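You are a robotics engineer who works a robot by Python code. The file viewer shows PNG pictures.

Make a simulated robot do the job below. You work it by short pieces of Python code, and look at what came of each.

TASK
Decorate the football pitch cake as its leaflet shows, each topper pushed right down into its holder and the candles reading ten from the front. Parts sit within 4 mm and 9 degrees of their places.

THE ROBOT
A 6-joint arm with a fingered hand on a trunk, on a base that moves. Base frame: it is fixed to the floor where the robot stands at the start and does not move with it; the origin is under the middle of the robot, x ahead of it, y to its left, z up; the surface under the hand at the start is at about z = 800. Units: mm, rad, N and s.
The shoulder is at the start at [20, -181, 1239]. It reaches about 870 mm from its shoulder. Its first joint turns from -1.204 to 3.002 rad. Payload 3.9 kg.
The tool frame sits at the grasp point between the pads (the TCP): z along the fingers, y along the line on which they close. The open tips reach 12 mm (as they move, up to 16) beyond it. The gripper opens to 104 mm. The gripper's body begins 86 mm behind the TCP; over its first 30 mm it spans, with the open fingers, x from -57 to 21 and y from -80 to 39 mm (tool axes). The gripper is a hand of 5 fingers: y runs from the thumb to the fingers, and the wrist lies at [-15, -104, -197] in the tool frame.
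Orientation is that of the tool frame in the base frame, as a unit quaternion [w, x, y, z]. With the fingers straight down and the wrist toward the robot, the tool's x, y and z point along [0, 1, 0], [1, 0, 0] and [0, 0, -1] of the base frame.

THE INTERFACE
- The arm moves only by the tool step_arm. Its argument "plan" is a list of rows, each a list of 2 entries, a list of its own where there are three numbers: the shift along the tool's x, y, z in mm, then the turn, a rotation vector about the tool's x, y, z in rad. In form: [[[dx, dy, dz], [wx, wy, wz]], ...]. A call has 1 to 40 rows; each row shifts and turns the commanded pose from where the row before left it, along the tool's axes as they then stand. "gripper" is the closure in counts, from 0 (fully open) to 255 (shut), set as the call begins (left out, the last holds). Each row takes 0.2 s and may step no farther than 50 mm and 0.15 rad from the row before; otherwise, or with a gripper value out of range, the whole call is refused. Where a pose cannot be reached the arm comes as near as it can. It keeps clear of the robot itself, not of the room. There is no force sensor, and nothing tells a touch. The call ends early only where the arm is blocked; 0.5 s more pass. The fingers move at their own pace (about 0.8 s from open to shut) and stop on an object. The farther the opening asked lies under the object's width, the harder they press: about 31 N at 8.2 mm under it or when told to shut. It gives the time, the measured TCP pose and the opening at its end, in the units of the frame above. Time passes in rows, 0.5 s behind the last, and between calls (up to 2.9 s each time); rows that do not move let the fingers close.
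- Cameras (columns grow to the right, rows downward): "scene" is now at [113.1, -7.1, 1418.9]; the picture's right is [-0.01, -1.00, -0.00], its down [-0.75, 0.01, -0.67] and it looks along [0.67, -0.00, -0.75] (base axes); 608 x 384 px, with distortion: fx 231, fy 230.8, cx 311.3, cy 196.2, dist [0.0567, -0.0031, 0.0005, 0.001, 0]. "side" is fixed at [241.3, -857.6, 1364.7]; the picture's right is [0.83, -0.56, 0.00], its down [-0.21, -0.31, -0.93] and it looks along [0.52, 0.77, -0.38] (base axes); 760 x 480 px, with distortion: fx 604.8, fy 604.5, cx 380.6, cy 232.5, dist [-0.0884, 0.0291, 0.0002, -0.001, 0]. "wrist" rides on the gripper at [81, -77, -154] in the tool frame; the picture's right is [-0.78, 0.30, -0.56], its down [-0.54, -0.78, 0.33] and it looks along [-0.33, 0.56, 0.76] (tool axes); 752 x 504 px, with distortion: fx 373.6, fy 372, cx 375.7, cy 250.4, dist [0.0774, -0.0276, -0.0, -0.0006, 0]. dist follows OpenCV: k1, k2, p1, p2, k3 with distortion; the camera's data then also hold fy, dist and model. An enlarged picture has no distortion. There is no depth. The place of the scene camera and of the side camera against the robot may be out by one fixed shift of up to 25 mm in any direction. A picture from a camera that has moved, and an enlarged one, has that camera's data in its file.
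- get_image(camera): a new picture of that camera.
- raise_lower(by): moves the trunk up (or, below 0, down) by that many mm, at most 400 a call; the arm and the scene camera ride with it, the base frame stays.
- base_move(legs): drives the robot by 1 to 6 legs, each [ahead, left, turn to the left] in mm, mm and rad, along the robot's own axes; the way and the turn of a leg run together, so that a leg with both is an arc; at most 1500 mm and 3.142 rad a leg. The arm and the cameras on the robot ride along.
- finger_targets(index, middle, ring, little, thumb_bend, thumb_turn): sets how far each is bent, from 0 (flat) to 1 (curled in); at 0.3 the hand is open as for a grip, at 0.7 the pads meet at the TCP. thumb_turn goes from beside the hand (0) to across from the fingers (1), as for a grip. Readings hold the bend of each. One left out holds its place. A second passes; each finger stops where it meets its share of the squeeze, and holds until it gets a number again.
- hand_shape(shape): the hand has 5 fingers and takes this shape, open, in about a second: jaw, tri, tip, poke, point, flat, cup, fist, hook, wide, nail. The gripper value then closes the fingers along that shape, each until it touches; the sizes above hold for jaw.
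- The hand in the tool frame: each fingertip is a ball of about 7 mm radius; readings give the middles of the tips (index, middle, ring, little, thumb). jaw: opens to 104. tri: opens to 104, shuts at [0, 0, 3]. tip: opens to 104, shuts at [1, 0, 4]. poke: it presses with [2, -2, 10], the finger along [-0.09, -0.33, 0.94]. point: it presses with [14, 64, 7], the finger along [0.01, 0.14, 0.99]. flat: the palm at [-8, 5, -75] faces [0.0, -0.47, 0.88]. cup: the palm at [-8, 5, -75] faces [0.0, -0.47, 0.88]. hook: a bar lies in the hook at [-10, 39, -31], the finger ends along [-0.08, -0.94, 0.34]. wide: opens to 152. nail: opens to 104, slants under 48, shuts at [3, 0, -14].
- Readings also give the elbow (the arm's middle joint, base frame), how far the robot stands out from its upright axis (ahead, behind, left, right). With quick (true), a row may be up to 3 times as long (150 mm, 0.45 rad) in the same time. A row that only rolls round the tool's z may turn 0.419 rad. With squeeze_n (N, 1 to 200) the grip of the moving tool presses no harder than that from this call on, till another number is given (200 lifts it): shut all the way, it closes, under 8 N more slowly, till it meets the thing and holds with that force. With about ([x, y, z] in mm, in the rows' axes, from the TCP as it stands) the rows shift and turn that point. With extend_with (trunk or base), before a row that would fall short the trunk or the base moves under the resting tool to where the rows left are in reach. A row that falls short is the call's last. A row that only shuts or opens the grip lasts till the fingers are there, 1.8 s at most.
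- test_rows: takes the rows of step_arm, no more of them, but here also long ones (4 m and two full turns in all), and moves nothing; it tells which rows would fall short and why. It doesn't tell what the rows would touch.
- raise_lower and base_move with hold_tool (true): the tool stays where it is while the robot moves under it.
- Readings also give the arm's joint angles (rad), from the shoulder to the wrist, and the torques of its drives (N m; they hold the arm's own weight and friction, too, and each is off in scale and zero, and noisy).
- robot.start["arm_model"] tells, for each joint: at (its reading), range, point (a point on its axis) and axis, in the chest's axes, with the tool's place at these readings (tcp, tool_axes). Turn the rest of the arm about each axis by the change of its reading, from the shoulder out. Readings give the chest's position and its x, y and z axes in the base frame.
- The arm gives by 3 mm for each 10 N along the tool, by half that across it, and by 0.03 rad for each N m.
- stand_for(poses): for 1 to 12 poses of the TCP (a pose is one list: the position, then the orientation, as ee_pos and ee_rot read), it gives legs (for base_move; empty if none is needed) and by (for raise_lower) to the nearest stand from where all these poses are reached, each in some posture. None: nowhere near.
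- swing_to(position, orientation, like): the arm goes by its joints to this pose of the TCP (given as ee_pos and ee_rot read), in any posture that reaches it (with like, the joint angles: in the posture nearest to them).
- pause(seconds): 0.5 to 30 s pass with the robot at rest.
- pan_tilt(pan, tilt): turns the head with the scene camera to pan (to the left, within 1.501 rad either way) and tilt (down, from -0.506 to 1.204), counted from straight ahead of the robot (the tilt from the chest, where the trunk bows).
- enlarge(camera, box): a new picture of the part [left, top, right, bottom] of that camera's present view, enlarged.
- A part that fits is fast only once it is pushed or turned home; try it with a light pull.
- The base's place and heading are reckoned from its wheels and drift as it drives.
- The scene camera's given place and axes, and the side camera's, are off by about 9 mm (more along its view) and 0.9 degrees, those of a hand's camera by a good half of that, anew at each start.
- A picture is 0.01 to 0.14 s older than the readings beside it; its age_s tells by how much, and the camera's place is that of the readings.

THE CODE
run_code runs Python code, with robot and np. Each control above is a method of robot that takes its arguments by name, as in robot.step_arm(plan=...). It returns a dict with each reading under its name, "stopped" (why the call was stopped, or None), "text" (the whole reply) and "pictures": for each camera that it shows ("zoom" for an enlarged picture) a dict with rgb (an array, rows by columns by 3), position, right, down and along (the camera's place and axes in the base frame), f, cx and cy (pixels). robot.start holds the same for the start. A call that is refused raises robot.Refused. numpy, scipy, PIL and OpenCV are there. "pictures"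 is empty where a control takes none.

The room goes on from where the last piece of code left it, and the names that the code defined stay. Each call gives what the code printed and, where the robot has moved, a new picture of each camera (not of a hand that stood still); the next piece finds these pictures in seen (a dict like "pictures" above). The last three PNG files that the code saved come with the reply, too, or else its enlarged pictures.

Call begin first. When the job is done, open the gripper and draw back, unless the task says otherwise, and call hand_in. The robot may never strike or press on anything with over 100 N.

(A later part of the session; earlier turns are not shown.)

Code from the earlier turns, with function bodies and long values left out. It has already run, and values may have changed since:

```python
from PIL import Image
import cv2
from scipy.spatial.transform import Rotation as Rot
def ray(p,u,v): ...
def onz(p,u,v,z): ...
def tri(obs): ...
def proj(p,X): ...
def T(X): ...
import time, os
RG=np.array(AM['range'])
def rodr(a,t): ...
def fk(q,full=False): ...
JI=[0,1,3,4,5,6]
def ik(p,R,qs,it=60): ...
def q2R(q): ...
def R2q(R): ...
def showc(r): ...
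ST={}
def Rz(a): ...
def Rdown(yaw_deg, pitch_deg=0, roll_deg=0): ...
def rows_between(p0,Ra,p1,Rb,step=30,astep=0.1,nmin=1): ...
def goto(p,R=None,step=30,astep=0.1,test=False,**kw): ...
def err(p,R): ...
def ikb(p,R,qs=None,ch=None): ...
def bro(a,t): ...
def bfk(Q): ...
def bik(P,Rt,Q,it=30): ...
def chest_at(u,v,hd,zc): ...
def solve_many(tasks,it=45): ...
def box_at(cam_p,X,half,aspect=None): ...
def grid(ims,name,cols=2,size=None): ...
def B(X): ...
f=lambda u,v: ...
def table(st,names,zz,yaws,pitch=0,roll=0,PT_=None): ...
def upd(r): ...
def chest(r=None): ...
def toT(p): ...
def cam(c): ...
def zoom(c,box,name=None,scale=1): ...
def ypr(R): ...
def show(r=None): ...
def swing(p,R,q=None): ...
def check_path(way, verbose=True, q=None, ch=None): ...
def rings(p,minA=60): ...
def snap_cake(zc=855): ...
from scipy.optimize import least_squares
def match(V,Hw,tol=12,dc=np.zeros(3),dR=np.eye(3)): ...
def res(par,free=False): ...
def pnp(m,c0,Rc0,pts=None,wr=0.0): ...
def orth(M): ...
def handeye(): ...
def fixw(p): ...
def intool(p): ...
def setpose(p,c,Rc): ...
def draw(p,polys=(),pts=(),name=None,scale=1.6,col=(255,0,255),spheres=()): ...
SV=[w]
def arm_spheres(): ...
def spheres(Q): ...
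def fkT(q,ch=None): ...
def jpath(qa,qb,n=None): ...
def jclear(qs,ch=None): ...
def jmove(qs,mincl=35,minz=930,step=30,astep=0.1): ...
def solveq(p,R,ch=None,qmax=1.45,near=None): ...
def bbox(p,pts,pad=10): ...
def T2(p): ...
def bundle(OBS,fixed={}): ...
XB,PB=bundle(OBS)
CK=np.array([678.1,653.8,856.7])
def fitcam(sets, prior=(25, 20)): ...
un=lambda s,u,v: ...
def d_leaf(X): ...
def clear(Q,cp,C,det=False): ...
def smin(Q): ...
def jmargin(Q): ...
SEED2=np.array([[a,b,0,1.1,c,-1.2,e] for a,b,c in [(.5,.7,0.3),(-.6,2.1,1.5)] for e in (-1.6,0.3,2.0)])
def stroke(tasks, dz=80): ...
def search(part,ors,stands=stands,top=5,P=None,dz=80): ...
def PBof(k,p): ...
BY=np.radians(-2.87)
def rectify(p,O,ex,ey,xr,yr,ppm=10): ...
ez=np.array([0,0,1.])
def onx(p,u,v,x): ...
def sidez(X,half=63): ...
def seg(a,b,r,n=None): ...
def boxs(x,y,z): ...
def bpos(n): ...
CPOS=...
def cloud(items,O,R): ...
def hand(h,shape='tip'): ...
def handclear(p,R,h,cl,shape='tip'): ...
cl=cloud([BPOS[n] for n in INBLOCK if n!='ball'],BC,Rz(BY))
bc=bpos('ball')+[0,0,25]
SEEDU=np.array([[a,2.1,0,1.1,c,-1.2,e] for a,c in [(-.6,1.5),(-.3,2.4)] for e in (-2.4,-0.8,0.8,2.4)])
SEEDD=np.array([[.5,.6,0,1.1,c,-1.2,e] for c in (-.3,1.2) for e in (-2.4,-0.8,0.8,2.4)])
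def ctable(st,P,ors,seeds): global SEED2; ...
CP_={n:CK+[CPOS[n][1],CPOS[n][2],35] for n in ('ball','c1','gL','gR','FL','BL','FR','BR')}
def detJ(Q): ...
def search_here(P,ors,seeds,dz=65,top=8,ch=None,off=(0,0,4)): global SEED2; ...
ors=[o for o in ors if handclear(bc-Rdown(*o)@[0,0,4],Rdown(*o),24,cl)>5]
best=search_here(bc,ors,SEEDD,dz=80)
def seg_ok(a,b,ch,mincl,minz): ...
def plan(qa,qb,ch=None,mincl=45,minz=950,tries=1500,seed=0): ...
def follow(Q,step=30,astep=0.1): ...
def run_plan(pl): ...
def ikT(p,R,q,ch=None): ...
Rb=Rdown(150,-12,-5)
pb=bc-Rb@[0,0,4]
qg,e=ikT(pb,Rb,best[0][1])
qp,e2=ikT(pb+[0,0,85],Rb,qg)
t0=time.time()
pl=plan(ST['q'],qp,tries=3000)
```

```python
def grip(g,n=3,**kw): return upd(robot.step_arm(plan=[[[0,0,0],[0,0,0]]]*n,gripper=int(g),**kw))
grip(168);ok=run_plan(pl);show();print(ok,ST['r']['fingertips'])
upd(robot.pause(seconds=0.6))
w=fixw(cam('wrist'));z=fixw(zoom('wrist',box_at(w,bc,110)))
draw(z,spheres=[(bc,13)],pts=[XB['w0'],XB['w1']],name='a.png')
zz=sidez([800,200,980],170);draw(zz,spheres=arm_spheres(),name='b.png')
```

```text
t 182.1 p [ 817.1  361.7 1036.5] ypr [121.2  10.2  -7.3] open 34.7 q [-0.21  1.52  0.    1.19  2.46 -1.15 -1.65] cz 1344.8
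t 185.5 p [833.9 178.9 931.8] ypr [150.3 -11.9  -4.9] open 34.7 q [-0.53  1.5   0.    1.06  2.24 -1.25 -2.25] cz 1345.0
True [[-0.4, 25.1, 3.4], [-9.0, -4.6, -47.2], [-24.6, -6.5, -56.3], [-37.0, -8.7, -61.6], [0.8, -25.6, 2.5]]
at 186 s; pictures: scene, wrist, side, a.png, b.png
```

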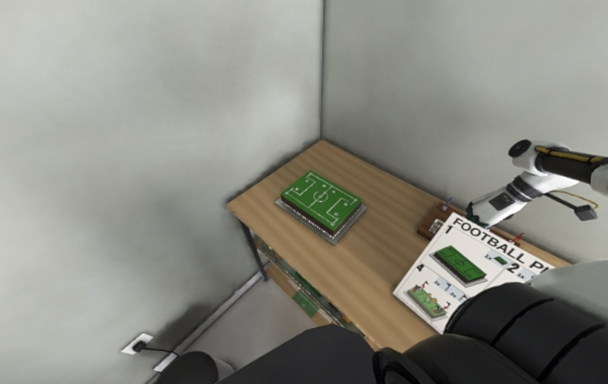

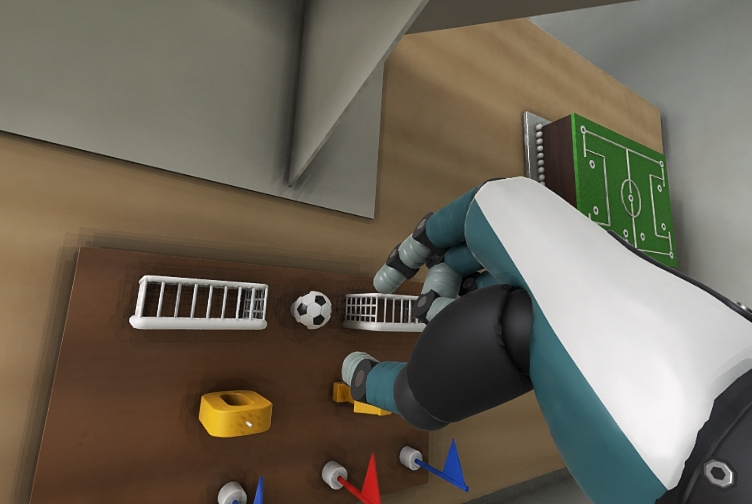

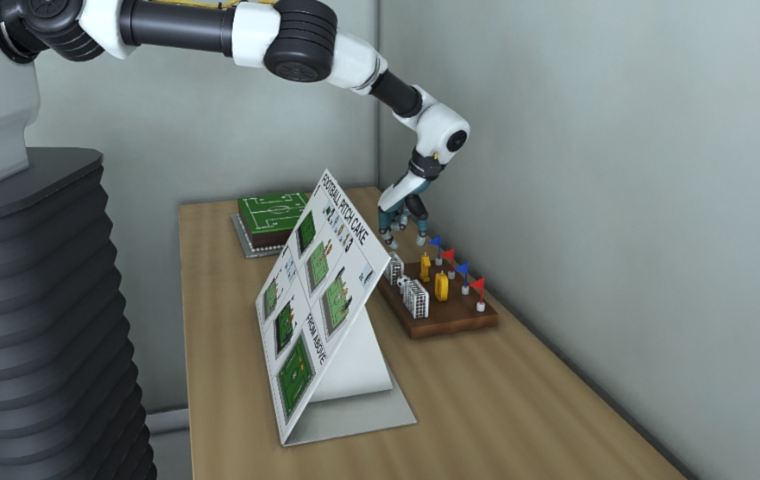

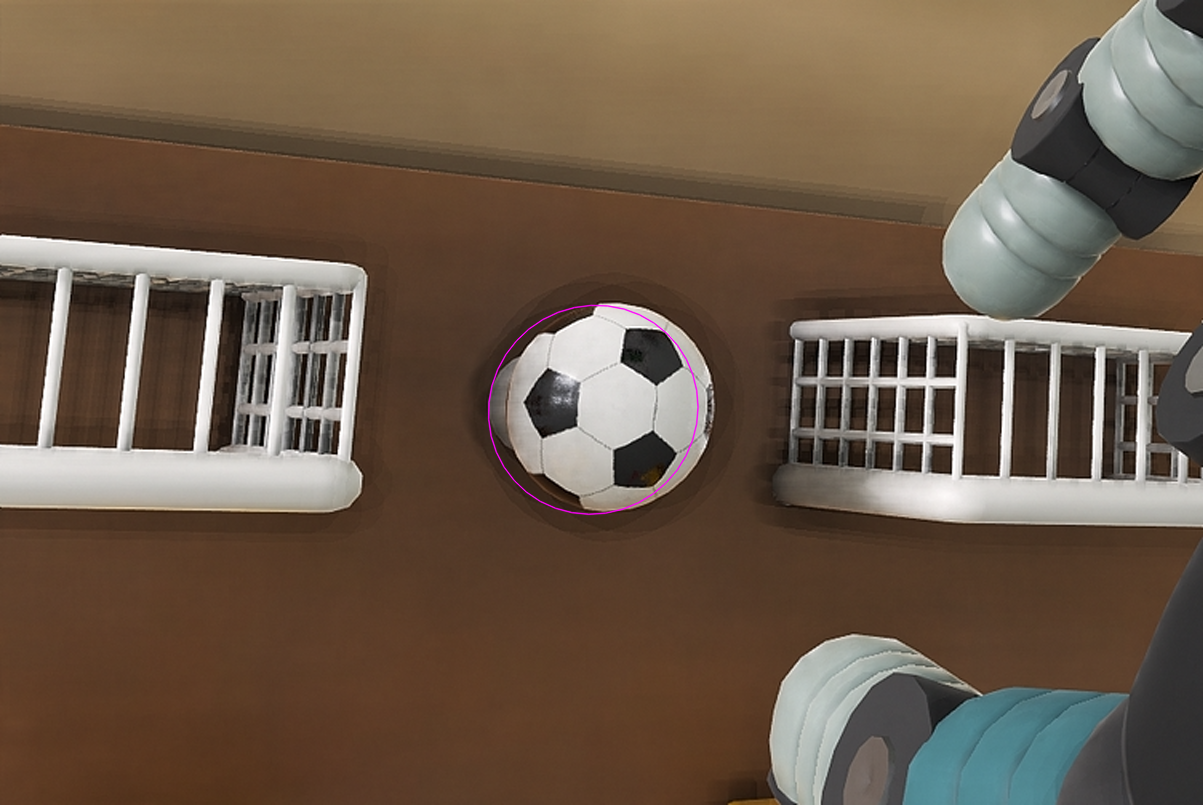

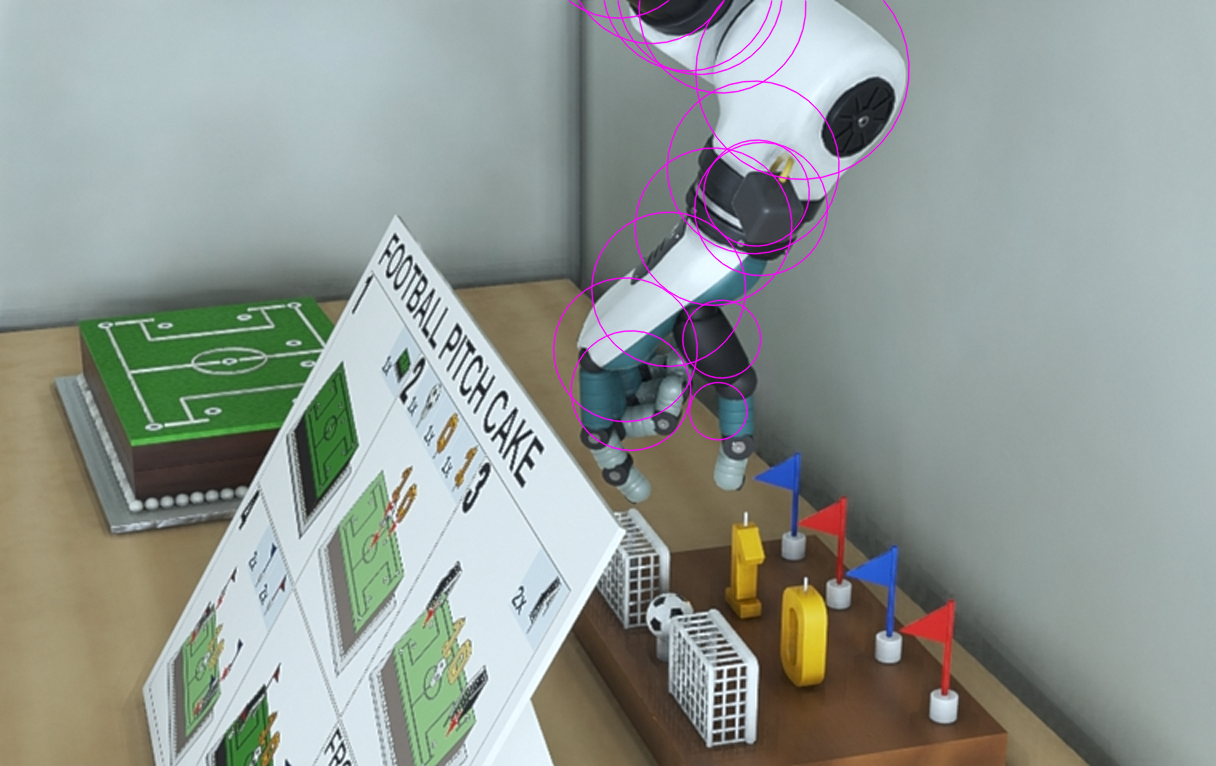

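```python
def unit(v): v=np.array(v,float);return v/np.linalg.norm(v)
def silh(prims,c):
    # prims in part frame, c camera in part frame -> points, tangents
    P=[];Tn=[]
    for pr in prims:
        k=pr[0]
        if k=='sph':
            _,o,r_=pr;d=np.array(o,float)-c;D=np.linalg.norm(d);n=d/D;a=unit(np.cross(n,[.3,.5,1]));b=np.cross(n,a);rr=r_*np.sqrt(1-(r_/D)**2)
            for t in np.linspace(0,2*np.pi,int(r_*5)+6,endpoint=False):P.append(o-n*r_**2/D+rr*(a*np.cos(t)+b*np.sin(t)));Tn.append(-a*np.sin(t)+b*np.cos(t))
        elif k=='cyl':
            _,a,b,r_=pr;a=np.array(a,float);b=np.array(b,float);ax=unit(b-a);s=unit(np.cross(ax,a-c))
            for t in np.linspace(0,1,int(np.linalg.norm(b-a)/1.2)+2):
                for sg in(-1,1):P.append(a+(b-a)*t+sg*r_*s);Tn.append(ax)
        elif k=='circ':  # horizontal circle; side: 0 all, 1 near half, -1 far half
            _,o,r_,side=pr;o=np.array(o,float)
            for t in np.linspace(0,2*np.pi,int(r_*6)+4,endpoint=False):
                e=np.array([np.cos(t),np.sin(t),0])
                if side==0 or side*e@unit((c-o)*[1,1,0])>0.15:P.append(o+r_*e);Tn.append(np.array([-e[1],e[0],0]))
        elif k=='line':
            a=np.array(pr[1],float);b=np.array(pr[2],float)
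            for t in np.linspace(0,1,int(np.linalg.norm(b-a)/1.2)+2):P.append(a+(b-a)*t);Tn.append(unit(b-a))
        elif k=='prism': # outline (y,z) ccw, half thickness along x, fillet: silhouette edges only
            _,ol,hx,fi=pr;ol=np.array(ol,float);m=len(ol);nr=[]
            for i in range(m):
                d=ol[(i+1)%m]-ol[i];nr.append(unit([0,d[1],-d[0]]))
            vis=[nr[i]@(c-np.r_[0,ol[i]])>0 for i in range(m)]
            for i in range(m):
                a,b=ol[i],ol[(i+1)%m];L=np.linalg.norm(b-a);tg=unit(np.r_[0,b-a])
                for sg in(-1,1):
                    if (sg*c[0]>hx)!=vis[i]:
                        for t in (np.arange(max(1,int(L/1.2)))+.5)/max(1,int(L/1.2)):
                            X=np.r_[sg*hx,a+(b-a)*t]-fi*(nr[i]+[sg,0,0]);s=unit(np.cross(tg,X-c));s*=np.sign(s@(nr[i]+[sg,0,0]));P.append(X+fi*s);Tn.append(tg)
                if vis[i]!=vis[i-1] and np.cross(nr[i-1],nr[i])[0]>0:
                    bis=(nr[i]+nr[i-1])/(1+nr[i]@nr[i-1])
                    for x in np.linspace(-hx+1.5,hx-1.5,8):
                        X=np.r_[x,a]-fi*bis;s=unit(np.cross([1,0,0],X-c));s*=np.sign(s@bis);P.append(X+fi*s);Tn.append(np.array([1.,0,0]))
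    return np.array(P),np.array(Tn)
def occluded(X,c,sph):
    if sph is None or len(sph[0])==0: return np.zeros(len(X),bool)
    d=X-c;L=np.linalg.norm(d,axis=1);d=d/L[:,None];S=sph[0]-c;t=d@S.T;dist2=(S**2).sum(1)[None]-t**2
    return ((dist2<sph[1][None]**2)&(t<L[:,None])).any(1)
def efit(views,prims,t0,R0_,sig_t=2.,sig_r=3.,piv=(0,0,0),rng_=(2.5,1.2,0.6,0.4),selfocc=None,name=None,verbose=True,scale=1.6):
    # views: [(pic, occluder spheres or None)] ; sig_t mm (3, frame of pics), sig_r deg (3, part frame), turning about piv
    piv=np.array(piv,float);sig_t=np.ones(3)*sig_t;sig_r=np.radians(np.ones(3)*sig_r);x=np.zeros(6)
    def pose(x): R=R0_@Rot.from_rotvec(x[3:]).as_matrix();return t0+R0_@piv-R@piv+x[:3],R
    ims=[np.sqrt(cv2.GaussianBlur(p['rgb'].astype(np.float32),(0,0),0.8)+8) for p,_ in views]
    for rg in rng_:
        t,R=pose(x);data=[]
        for (p,oc),im in zip(views,ims):
            cpart=R.T@(p['position']-t);P,Tn=silh(prims,cpart);k=~occluded(P,cpart,selfocc);X=P@R.T+t;k&=~occluded(X,p['position'],oc)
            P,Tn,X=P[k],Tn[k],X[k]
            if len(P)==0: data.append(None);continue
            uv=proj(p,X);tn=proj(p,X+.2*Tn@R.T)-uv;tn/=np.linalg.norm(tn,axis=1)[:,None];n=np.c_[-tn[:,1],tn[:,0]]
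            ppm=p['f']/((X.mean(0)-p['position'])@p['along']);h=max(2.5,rg*ppm);s=np.arange(-h,h+.01,.25)
            G=0
            for k_ in(-1.5,0,1.5):
                Q=uv[:,None]+s[None,:,None]*n[:,None]+k_*tn[:,None];sm=lambda Q:cv2.remap(im,Q[...,0].astype(np.float32),Q[...,1].astype(np.float32),cv2.INTER_LINEAR)
                G=G+sm(Q+.8*n[:,None])-sm(Q-.8*n[:,None])
            G=np.linalg.norm(G,axis=2)/3;Gw=G*np.exp(-.5*(s/h)**2);j=Gw.argmax(1);g=G[np.arange(len(j)),j];H,W=im.shape[:2]
            ok=(g>0.5)&(j>0)&(j<len(s)-1)&(uv[:,0]>h)&(uv[:,0]<W-h)&(uv[:,1]>h)&(uv[:,1]<H-h)
            data.append((P[ok],n[ok],(uv+s[j,None]*n)[ok],ppm,np.minimum(1,g[ok]/2.)))
        def f(x):
            t,R=pose(x);o=[]
            for (p,_),d in zip(views,data):
                if d is not None and len(d[0]): o.append(((proj(p,d[0]@R.T+t)-d[2])*d[1]).sum(1)/d[3]*d[4]/max(0.3,rg/2.5))
            o=np.concatenate(o);o=np.sign(o)*np.sqrt(np.log1p((o*2.5)**2))/2.5
            return np.r_[o,x[:3]/sig_t,x[3:]/sig_r]
        s_=least_squares(f,x,x_scale=[1,1,1,.02,.02,.02]);x=s_.x
    t,R=pose(x);sd=np.sqrt(np.diag(np.linalg.inv(s_.jac.T@s_.jac)));outs=[]
    for (p,_),d in zip(views,data):
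        if d is None or not len(d[0]): continue
        e=((proj(p,d[0]@R.T+t)-d[2])*d[1]).sum(1)/d[3]
        if verbose: print('efit n',len(e),'med %.2f in %.2f'%(np.median(abs(e)),(abs(e)<.2).mean()),end='; ')
        if name:
            im=cv2.resize(p['rgb'],None,fx=scale,fy=scale,interpolation=cv2.INTER_CUBIC);im=(255*(im/255.)**.8).astype(np.uint8)
            for u,ee in zip(proj(p,d[0]@R.T+t),e): cv2.circle(im,tuple(int(round(((a+.5)*scale-.5)*16)) for a in u),22,(255,0,255) if abs(ee)<.2 else (0,255,255),-1,cv2.LINE_AA,4)
            outs.append(im)
    if verbose: print('dt',x[:3].round(2),'dr',np.degrees(x[3:]).round(1),'sd',sd[:3].round(2),np.degrees(sd[3:]).round(1))
    if name and outs: grid(outs,name,len(outs))
    return t,R
def handocc(p=None,R=None,shape=None,grow=1.5):
    ft=np.array(ST['r']['fingertips']);h=(ft[0,1]-ft[4,1])/2;Hp,Hr=hand(h,shape or ST['r']['shape']);Hp=Hp+[0,(ft[0,1]+ft[4,1])/2,0]
    if p is not None: Hp=Hp@R.T+p
    return Hp,Hr+grow
def settle(p,R,tol=0.7,n=2,**kw):
    for i in range(n):
        goto(p,R,**kw)
        if np.linalg.norm(ST['p']-p)<tol: break
def wz(Xt,half=63):
    # wrist zoom round a point given in the tool frame; returns picture in tool frame
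    return intool(zoom('wrist',box_at(intool(SV[0]),Xt,half)))
goto(pb+[0,2,30],Rb,step=15);upd(robot.pause(seconds=0.6));show()
bt=ST['R'].T@(bc-ST['p']);z=wz(bt,75)
t,R=efit([(z,handocc())],[('sph',np.zeros(3),13.)],bt,np.eye(3),sig_t=2,sig_r=.01,name='a.png');print('ball at',ST['p']+ST['R']@t,'tool',t)
```

```text
t 188.6 p [828.5 181.4 882.9] ypr [149.7 -11.8  -4.8] open 34.7 q [-0.21  1.24  0.    0.97  1.84 -1.38 -2.2 ] cz 1345.0
efit n 69 med 0.03 in 0.97; dt [-0.16  0.75 -1.76] dr [ 0. -0.  0.] sd [0.26 0.25 0.56] [0. 0. 0.]
ball at [829.137 180.841 849.272] tool [ 2.864  6.008 32.974]
at 189 s; pictures: scene, wrist, side, a.png
```

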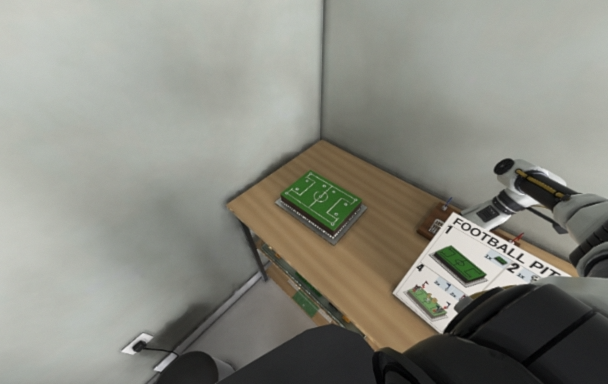

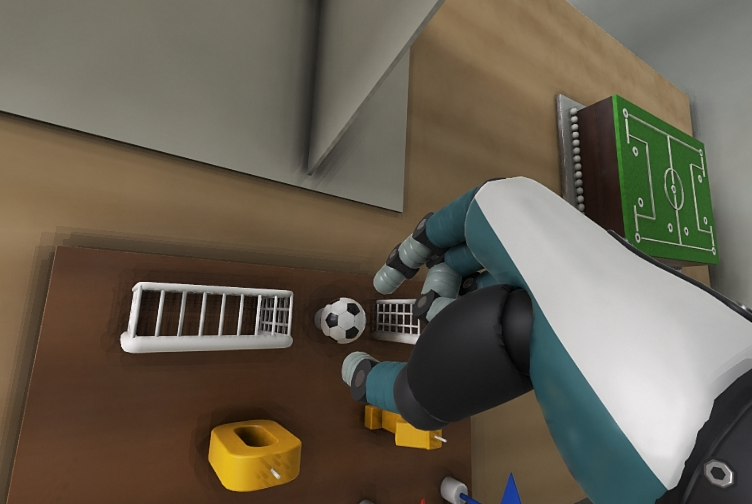

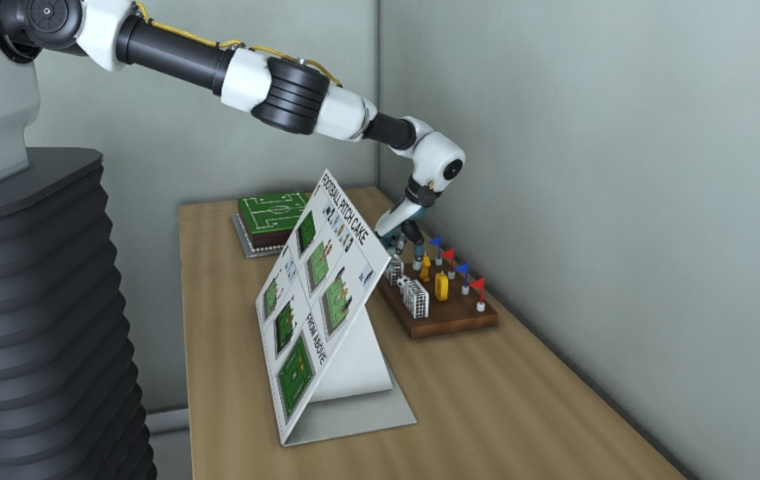

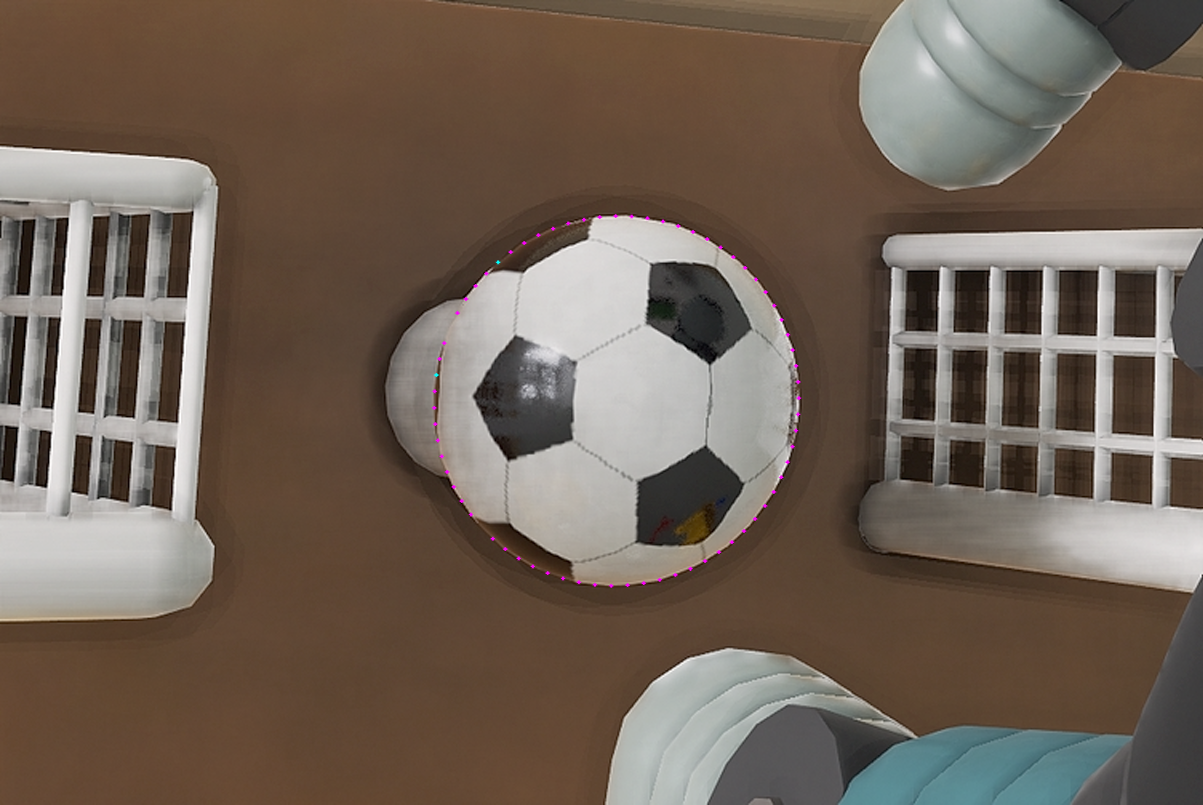

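```python
def rel(d,w=(0,0,0),step=8,**kw):
    # shift by d (table frame) relative to the commanded pose
    d=np.array(d,float);rows=rows_between(np.zeros(3),ST['R'],d,Rot.from_rotvec(np.radians(w)).as_matrix()@ST['R'],step,0.05)
    r=upd(robot.step_arm(plan=rows,**kw))
    if r['stopped'] or 'out of reach' in r['text']: show()
    return r
def rest(s=0.6): return upd(robot.pause(seconds=s))
rel(ST['R']@(t+[0,0,.5]-[0.3,-0.3,3.6]));rest();show()
z=wz([0,0,4],63)
t,R=efit([(z,handocc())],[('sph',np.zeros(3),13.)],np.array([0.3,-.3,3.6]),np.eye(3),sig_t=2,sig_r=.01,name='a.png');print('ball at',ST['p']+ST['R']@t,'tool',t)
zz=sidez(bc,63);ft=np.array(ST['r']['fingertips'])@ST['R'].T+ST['p'];draw(zz,spheres=[(bc,13),(ft[0],7),(ft[4],7)],name='b.png')
```

```text
t 190.5 p [828.2 181.9 850.1] ypr [149.7 -11.8  -4.8] open 34.7 q [-0.03  1.11  0.    0.82  1.65 -1.44 -2.27] cz 1345.0
efit n 71 med 0.02 in 0.97; dt [ 0.18  0.16 -0.5 ] dr [-0.  0. -0.] sd [0.26 0.23 0.45] [0. 0. 0.]
ball at [828.754 181.35  847.065] tool [ 0.482 -0.136  3.1  ]
at 190 s; pictures: scene, wrist, side, a.png, b.png
```

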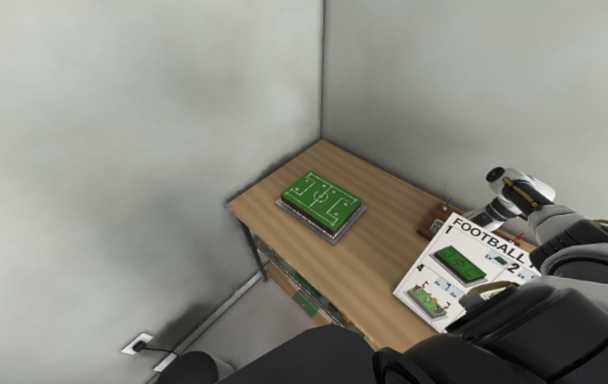

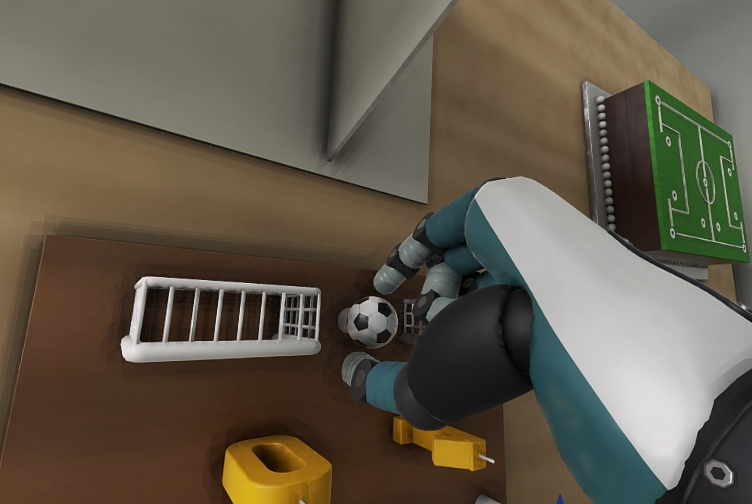

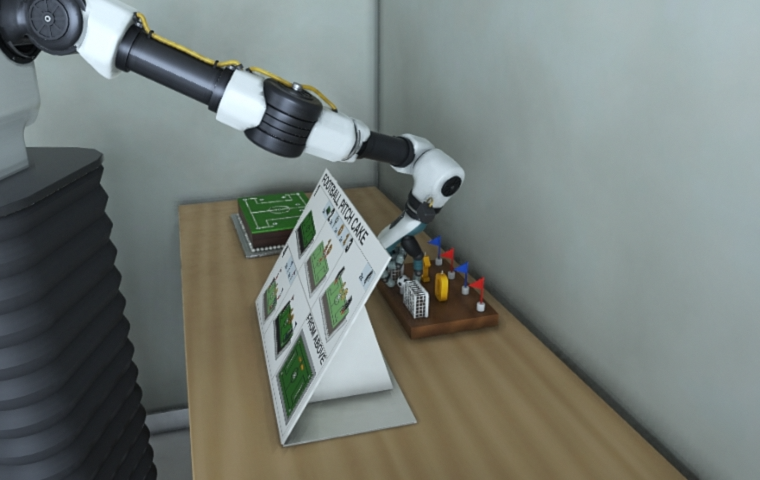

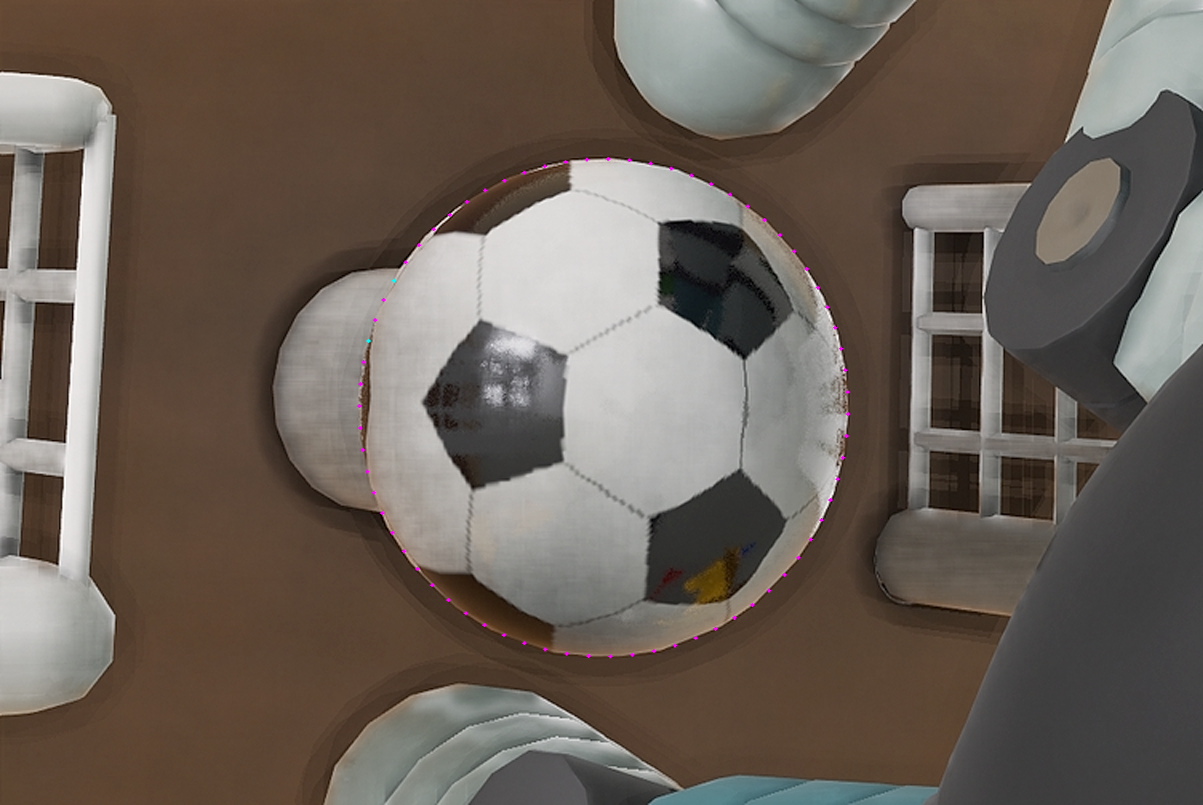

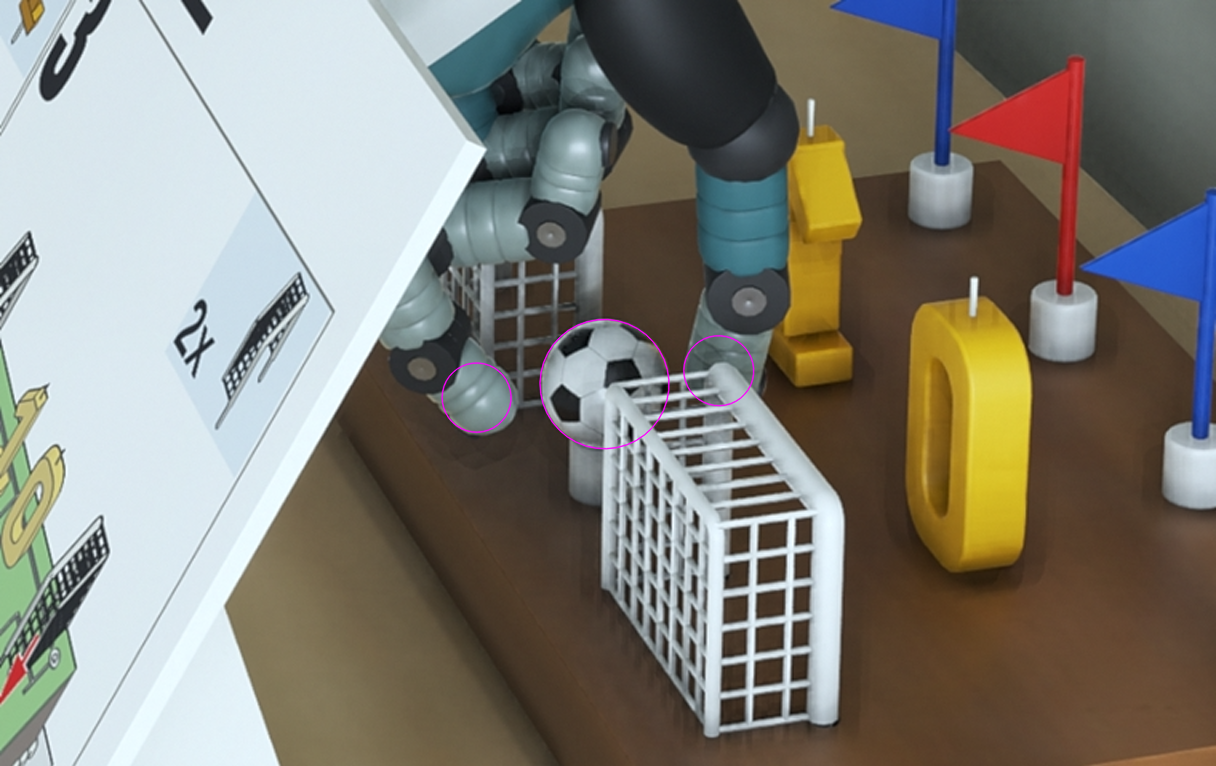

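```python
BALLP=[('sph',np.array([0,0,25.]),13.),('circ',[0,0,0.3],7.,1),('cyl',[0,0,0.5],[0,0,13],7.)]
BALLO=(np.array([[0,0,25.]]),np.array([12.7]))
R_ball=ST['R'].T@Rz(BY);t_ball=t-R_ball@[0,0,25]
r=grip(255,5,squeeze_n=12);rest();show();print(ST['r']['fingertips'])
z=wz([0,0,10],63)
t_ball,R_ball=efit([(z,handocc())],BALLP,t_ball,R_ball,sig_t=1,sig_r=[4,4,.01],piv=[0,0,25],selfocc=BALLO,name='a.png');print(t_ball+R_ball@[0,0,25],'axis',ST['R']@R_ball[:,2])
```

```text
t 193.1 p [828.2 181.8 850.1] ypr [149.7 -11.8  -4.8] open 21.6 q [-0.03  1.11  0.    0.82  1.65 -1.44 -2.27] cz 1345.0
[[0.3, 17.4, 4.4], [-7.7, -3.1, -57.7], [-24.5, -3.1, -65.8], [-36.8, -4.6, -71.0], [-0.1, -18.9, 3.0]]
efit n 82 med 0.03 in 0.99; dt [ 0.19  0.69 -0.66] dr [ 0.6 -0.2  0. ] sd [0.26 0.26 0.46] [0.4 0.3 0. ]
[0.671 0.554 2.441] axis [-0.004 -0.01   1.   ]
at 193 s; pictures: scene, wrist, side, a.png
```

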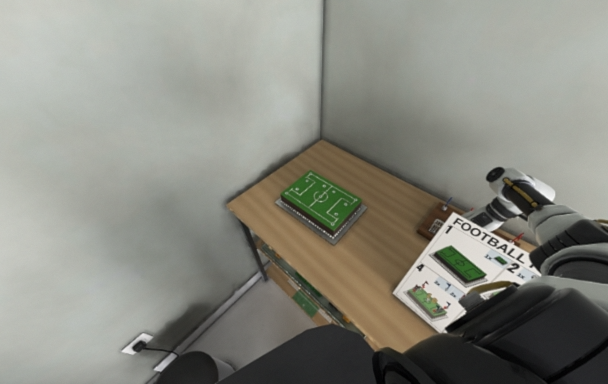

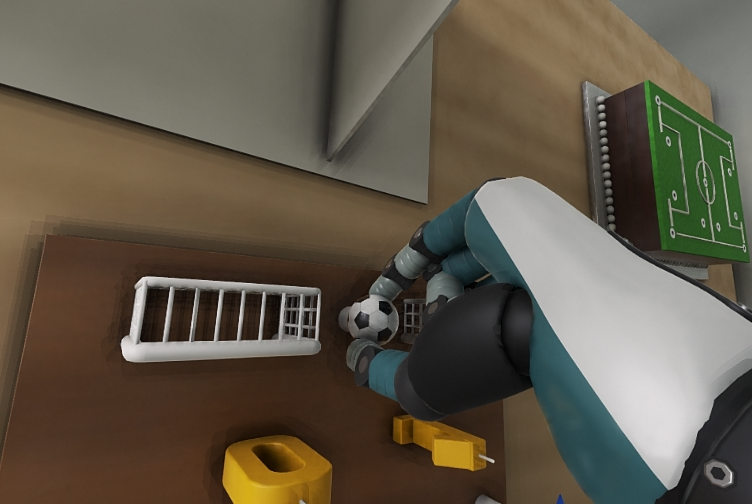

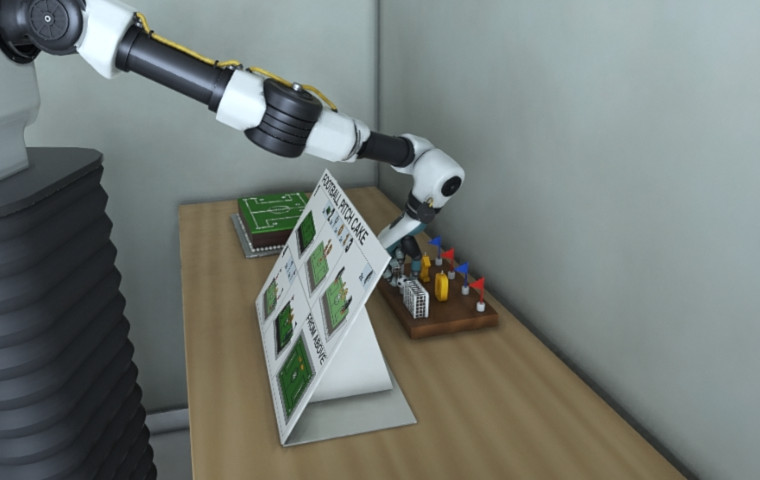

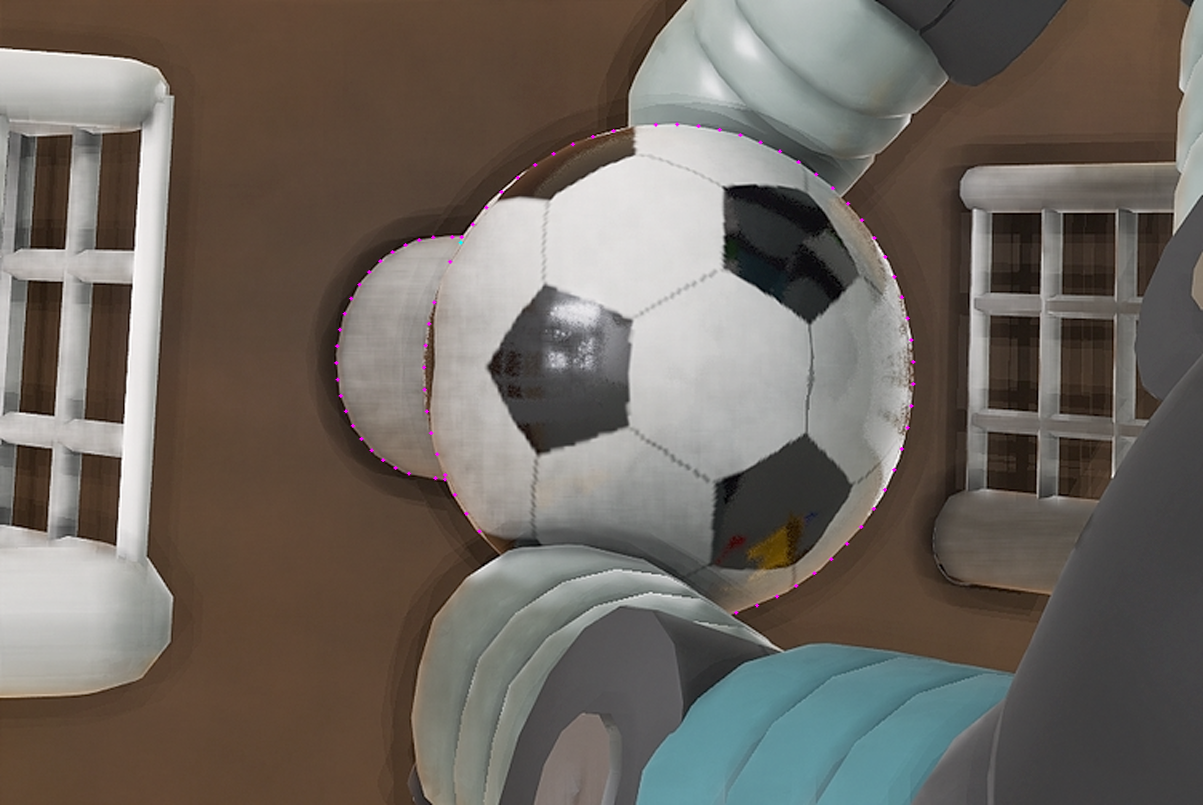

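```python
rel([0,0,8],step=2);rel([0,0,32],step=6);rest();show();print(ST['r']['fingertips'])
z=wz([2,4,20],63)
t_ball,R_ball=efit([(z,handocc())],BALLP,t_ball,R_ball,sig_t=1,sig_r=[4,4,.01],piv=[0,0,25],selfocc=BALLO,name='a.png');print(t_ball+R_ball@[0,0,25],'axis',ST['R']@R_ball[:,2])
zz=sidez(bc+[0,0,25],63);Image.fromarray(zz['rgb']).resize((1216,768),Image.LANCZOS).save('b.png')
```

```text
t 196.5 p [827.7 181.5 892.1] ypr [149.7 -11.8  -4.8] open 21.6 q [-0.27  1.29  0.    1.    1.92 -1.35 -2.19] cz 1345.0
[[0.3, 17.4, 4.4], [-7.7, -3.1, -57.7], [-24.5, -3.1, -65.8], [-36.8, -4.6, -71.0], [-0.1, -18.9, 3.0]]
efit n 81 med 0.03 in 0.99; dt [ 0.1  -0.06 -0.11] dr [ 0.1 -0.   0. ] sd [0.25 0.26 0.46] [0.4 0.3 0. ]
[0.768 0.493 2.326] axis [-0.004 -0.011  1.   ]
at 197 s; pictures: scene, wrist, side, a.png, b.png
```

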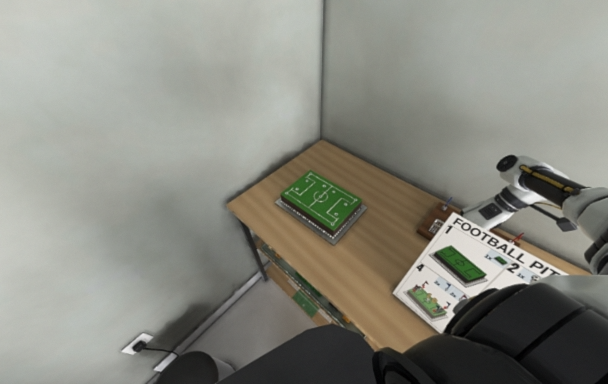

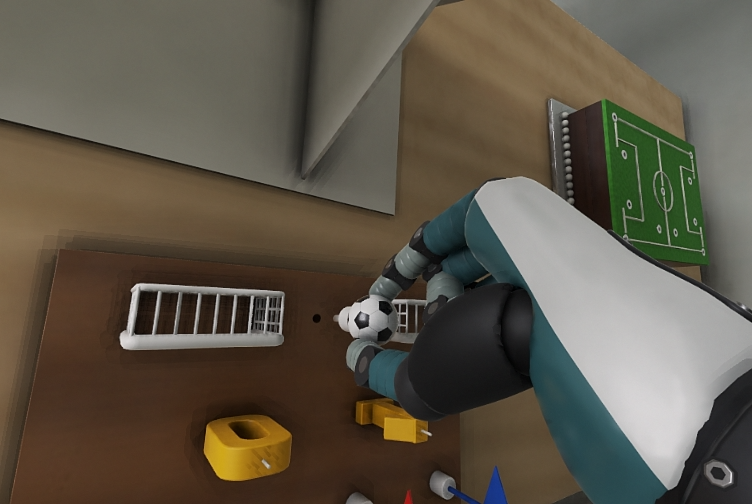

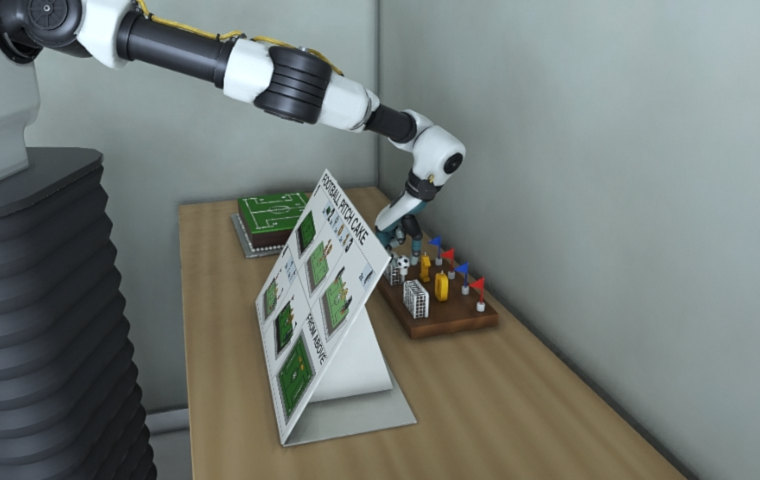

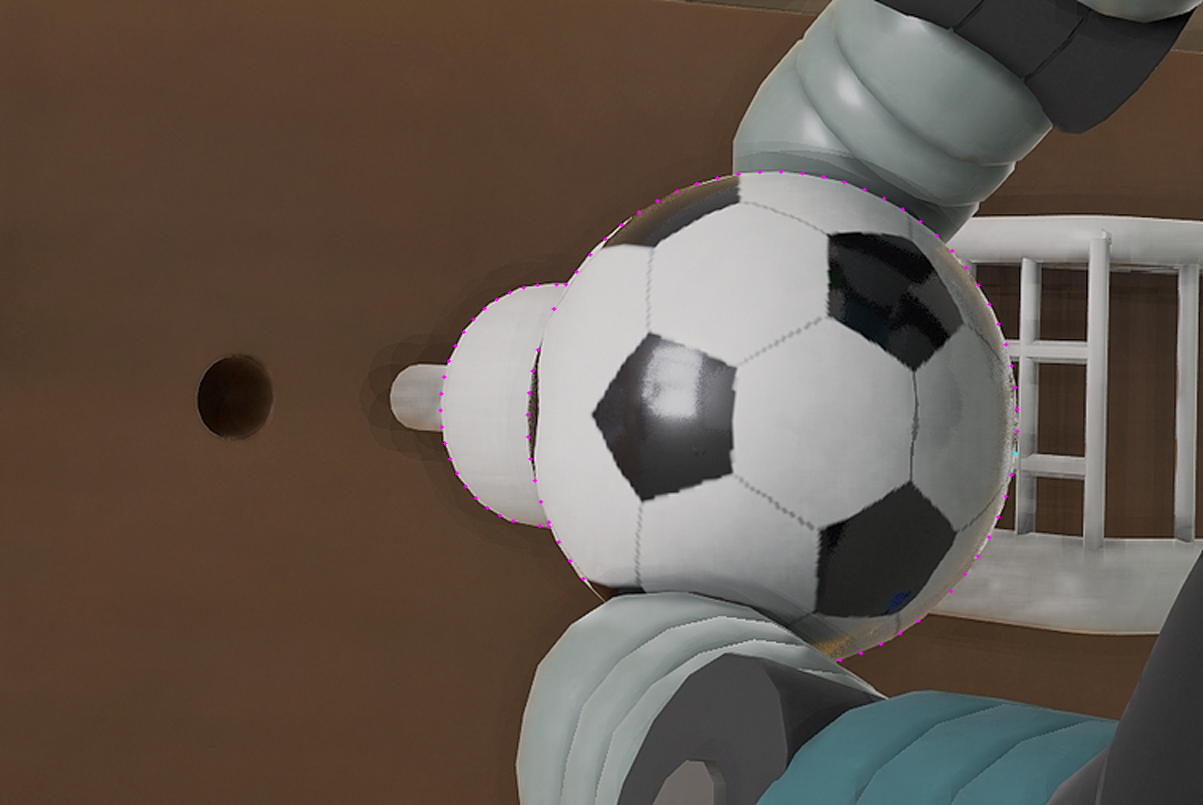

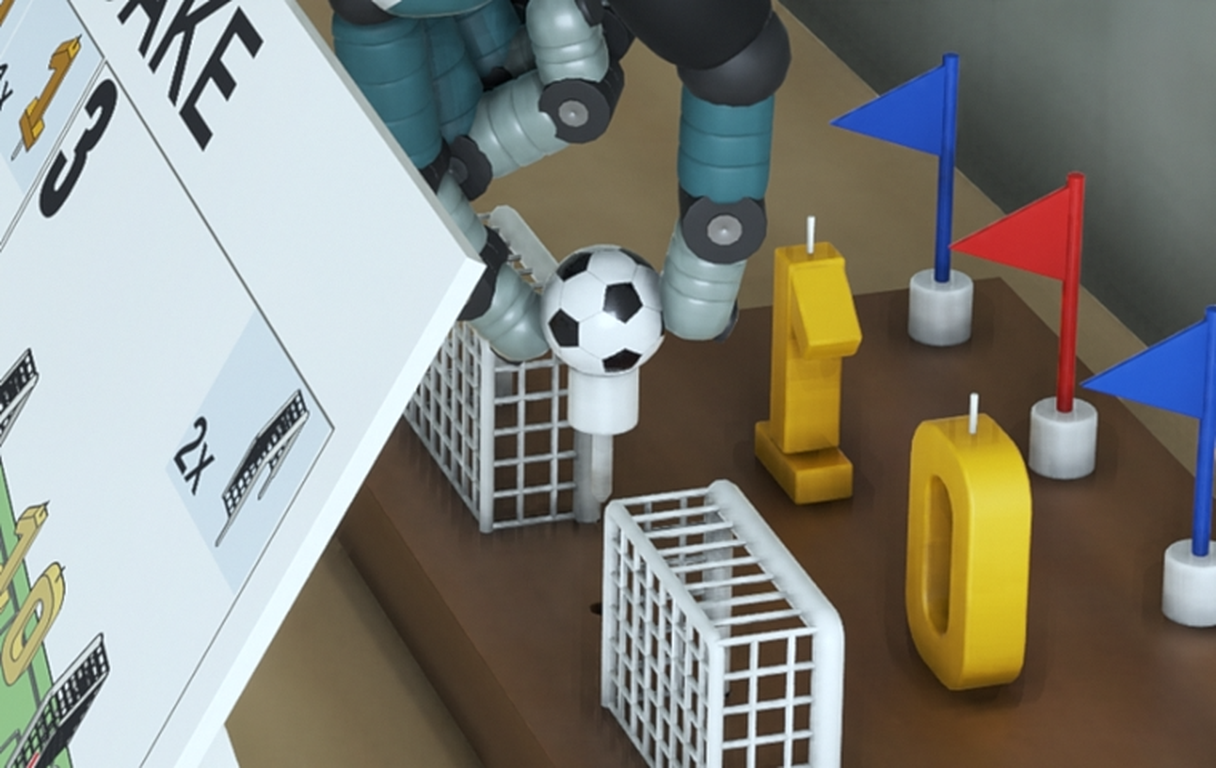

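```python
O=ST['p']+ST['R']@t_ball;d=O-zz['position'];ex=unit(np.cross(d,ez))
grid([rectify(zz,O,ex,ez,(-15,15),(-26,10),16)],'a.png',1)
rel([0,0,35],step=10);show()
def toolpose(Pw,Rw,tp,Rp): R=Rw@Rp.T;return np.array(Pw)-R@tp,R
def place_search(Pw,yaws,tp,Rp,ch=None,dz=55):
    global SEED2
    SEED2=SEEDD;ch=ch or chest();poses=[toolpose(Pw,Rz(np.radians(y)),tp,Rp) for y in yaws]
    out=stroke([(p,R,*ch) for p,R in poses],dz)
    for i,y in enumerate(yaws): print(y,ypr(poses[i][1]).round(),'-' if out[0][i]<-900 else 'score %.0f leaf %.0f wall %.0f smin %.0f jm %.2f'%tuple(o[i] for o in out[:5])+str(out[5][i].round(2)))
    return poses,out
poses,out=place_search(CK,[0,180,-30,-60,-90,-120,-150],t_ball,R_ball)
```

```text
t 198.8 p [827.6 181.6 926.5] ypr [149.7 -11.8  -4.8] open 21.6 q [-0.55  1.5   0.    1.08  2.25 -1.23 -2.24] cz 1345.0
0 [153. -12.  -4.] -
180 [-27. -12.  -4.] score 67 leaf 108 wall 145 smin 27 jm 0.37[ 0.93  0.07  0.    0.4  -0.4  -1.42  1.64]
-30 [123. -12.  -4.] score 108 leaf 108 wall 222 smin 43 jm 0.47[ 0.8   0.28  0.    0.77  0.58 -1.37 -1.23]
-60 [ 93. -12.  -4.] score 108 leaf 108 wall 224 smin 71 jm 0.58[ 0.66  0.25  0.    0.99  0.39 -1.27 -0.63]
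-90 [ 63. -12.  -4.] score 108 leaf 108 wall 234 smin 84 jm 0.59[ 0.61  0.19  0.    1.05  0.1  -1.22 -0.04]
-120 [ 33. -12.  -4.] score 108 leaf 108 wall 203 smin 80 jm 0.53[ 0.64  0.13  0.    0.97 -0.18 -1.26  0.54]
-150 [  3. -12.  -4.] score 108 leaf 108 wall 161 smin 63 jm 0.48[ 0.73  0.09  0.    0.78 -0.36 -1.36  1.09]
at 199 s; pictures: scene, wrist, side, a.png
```

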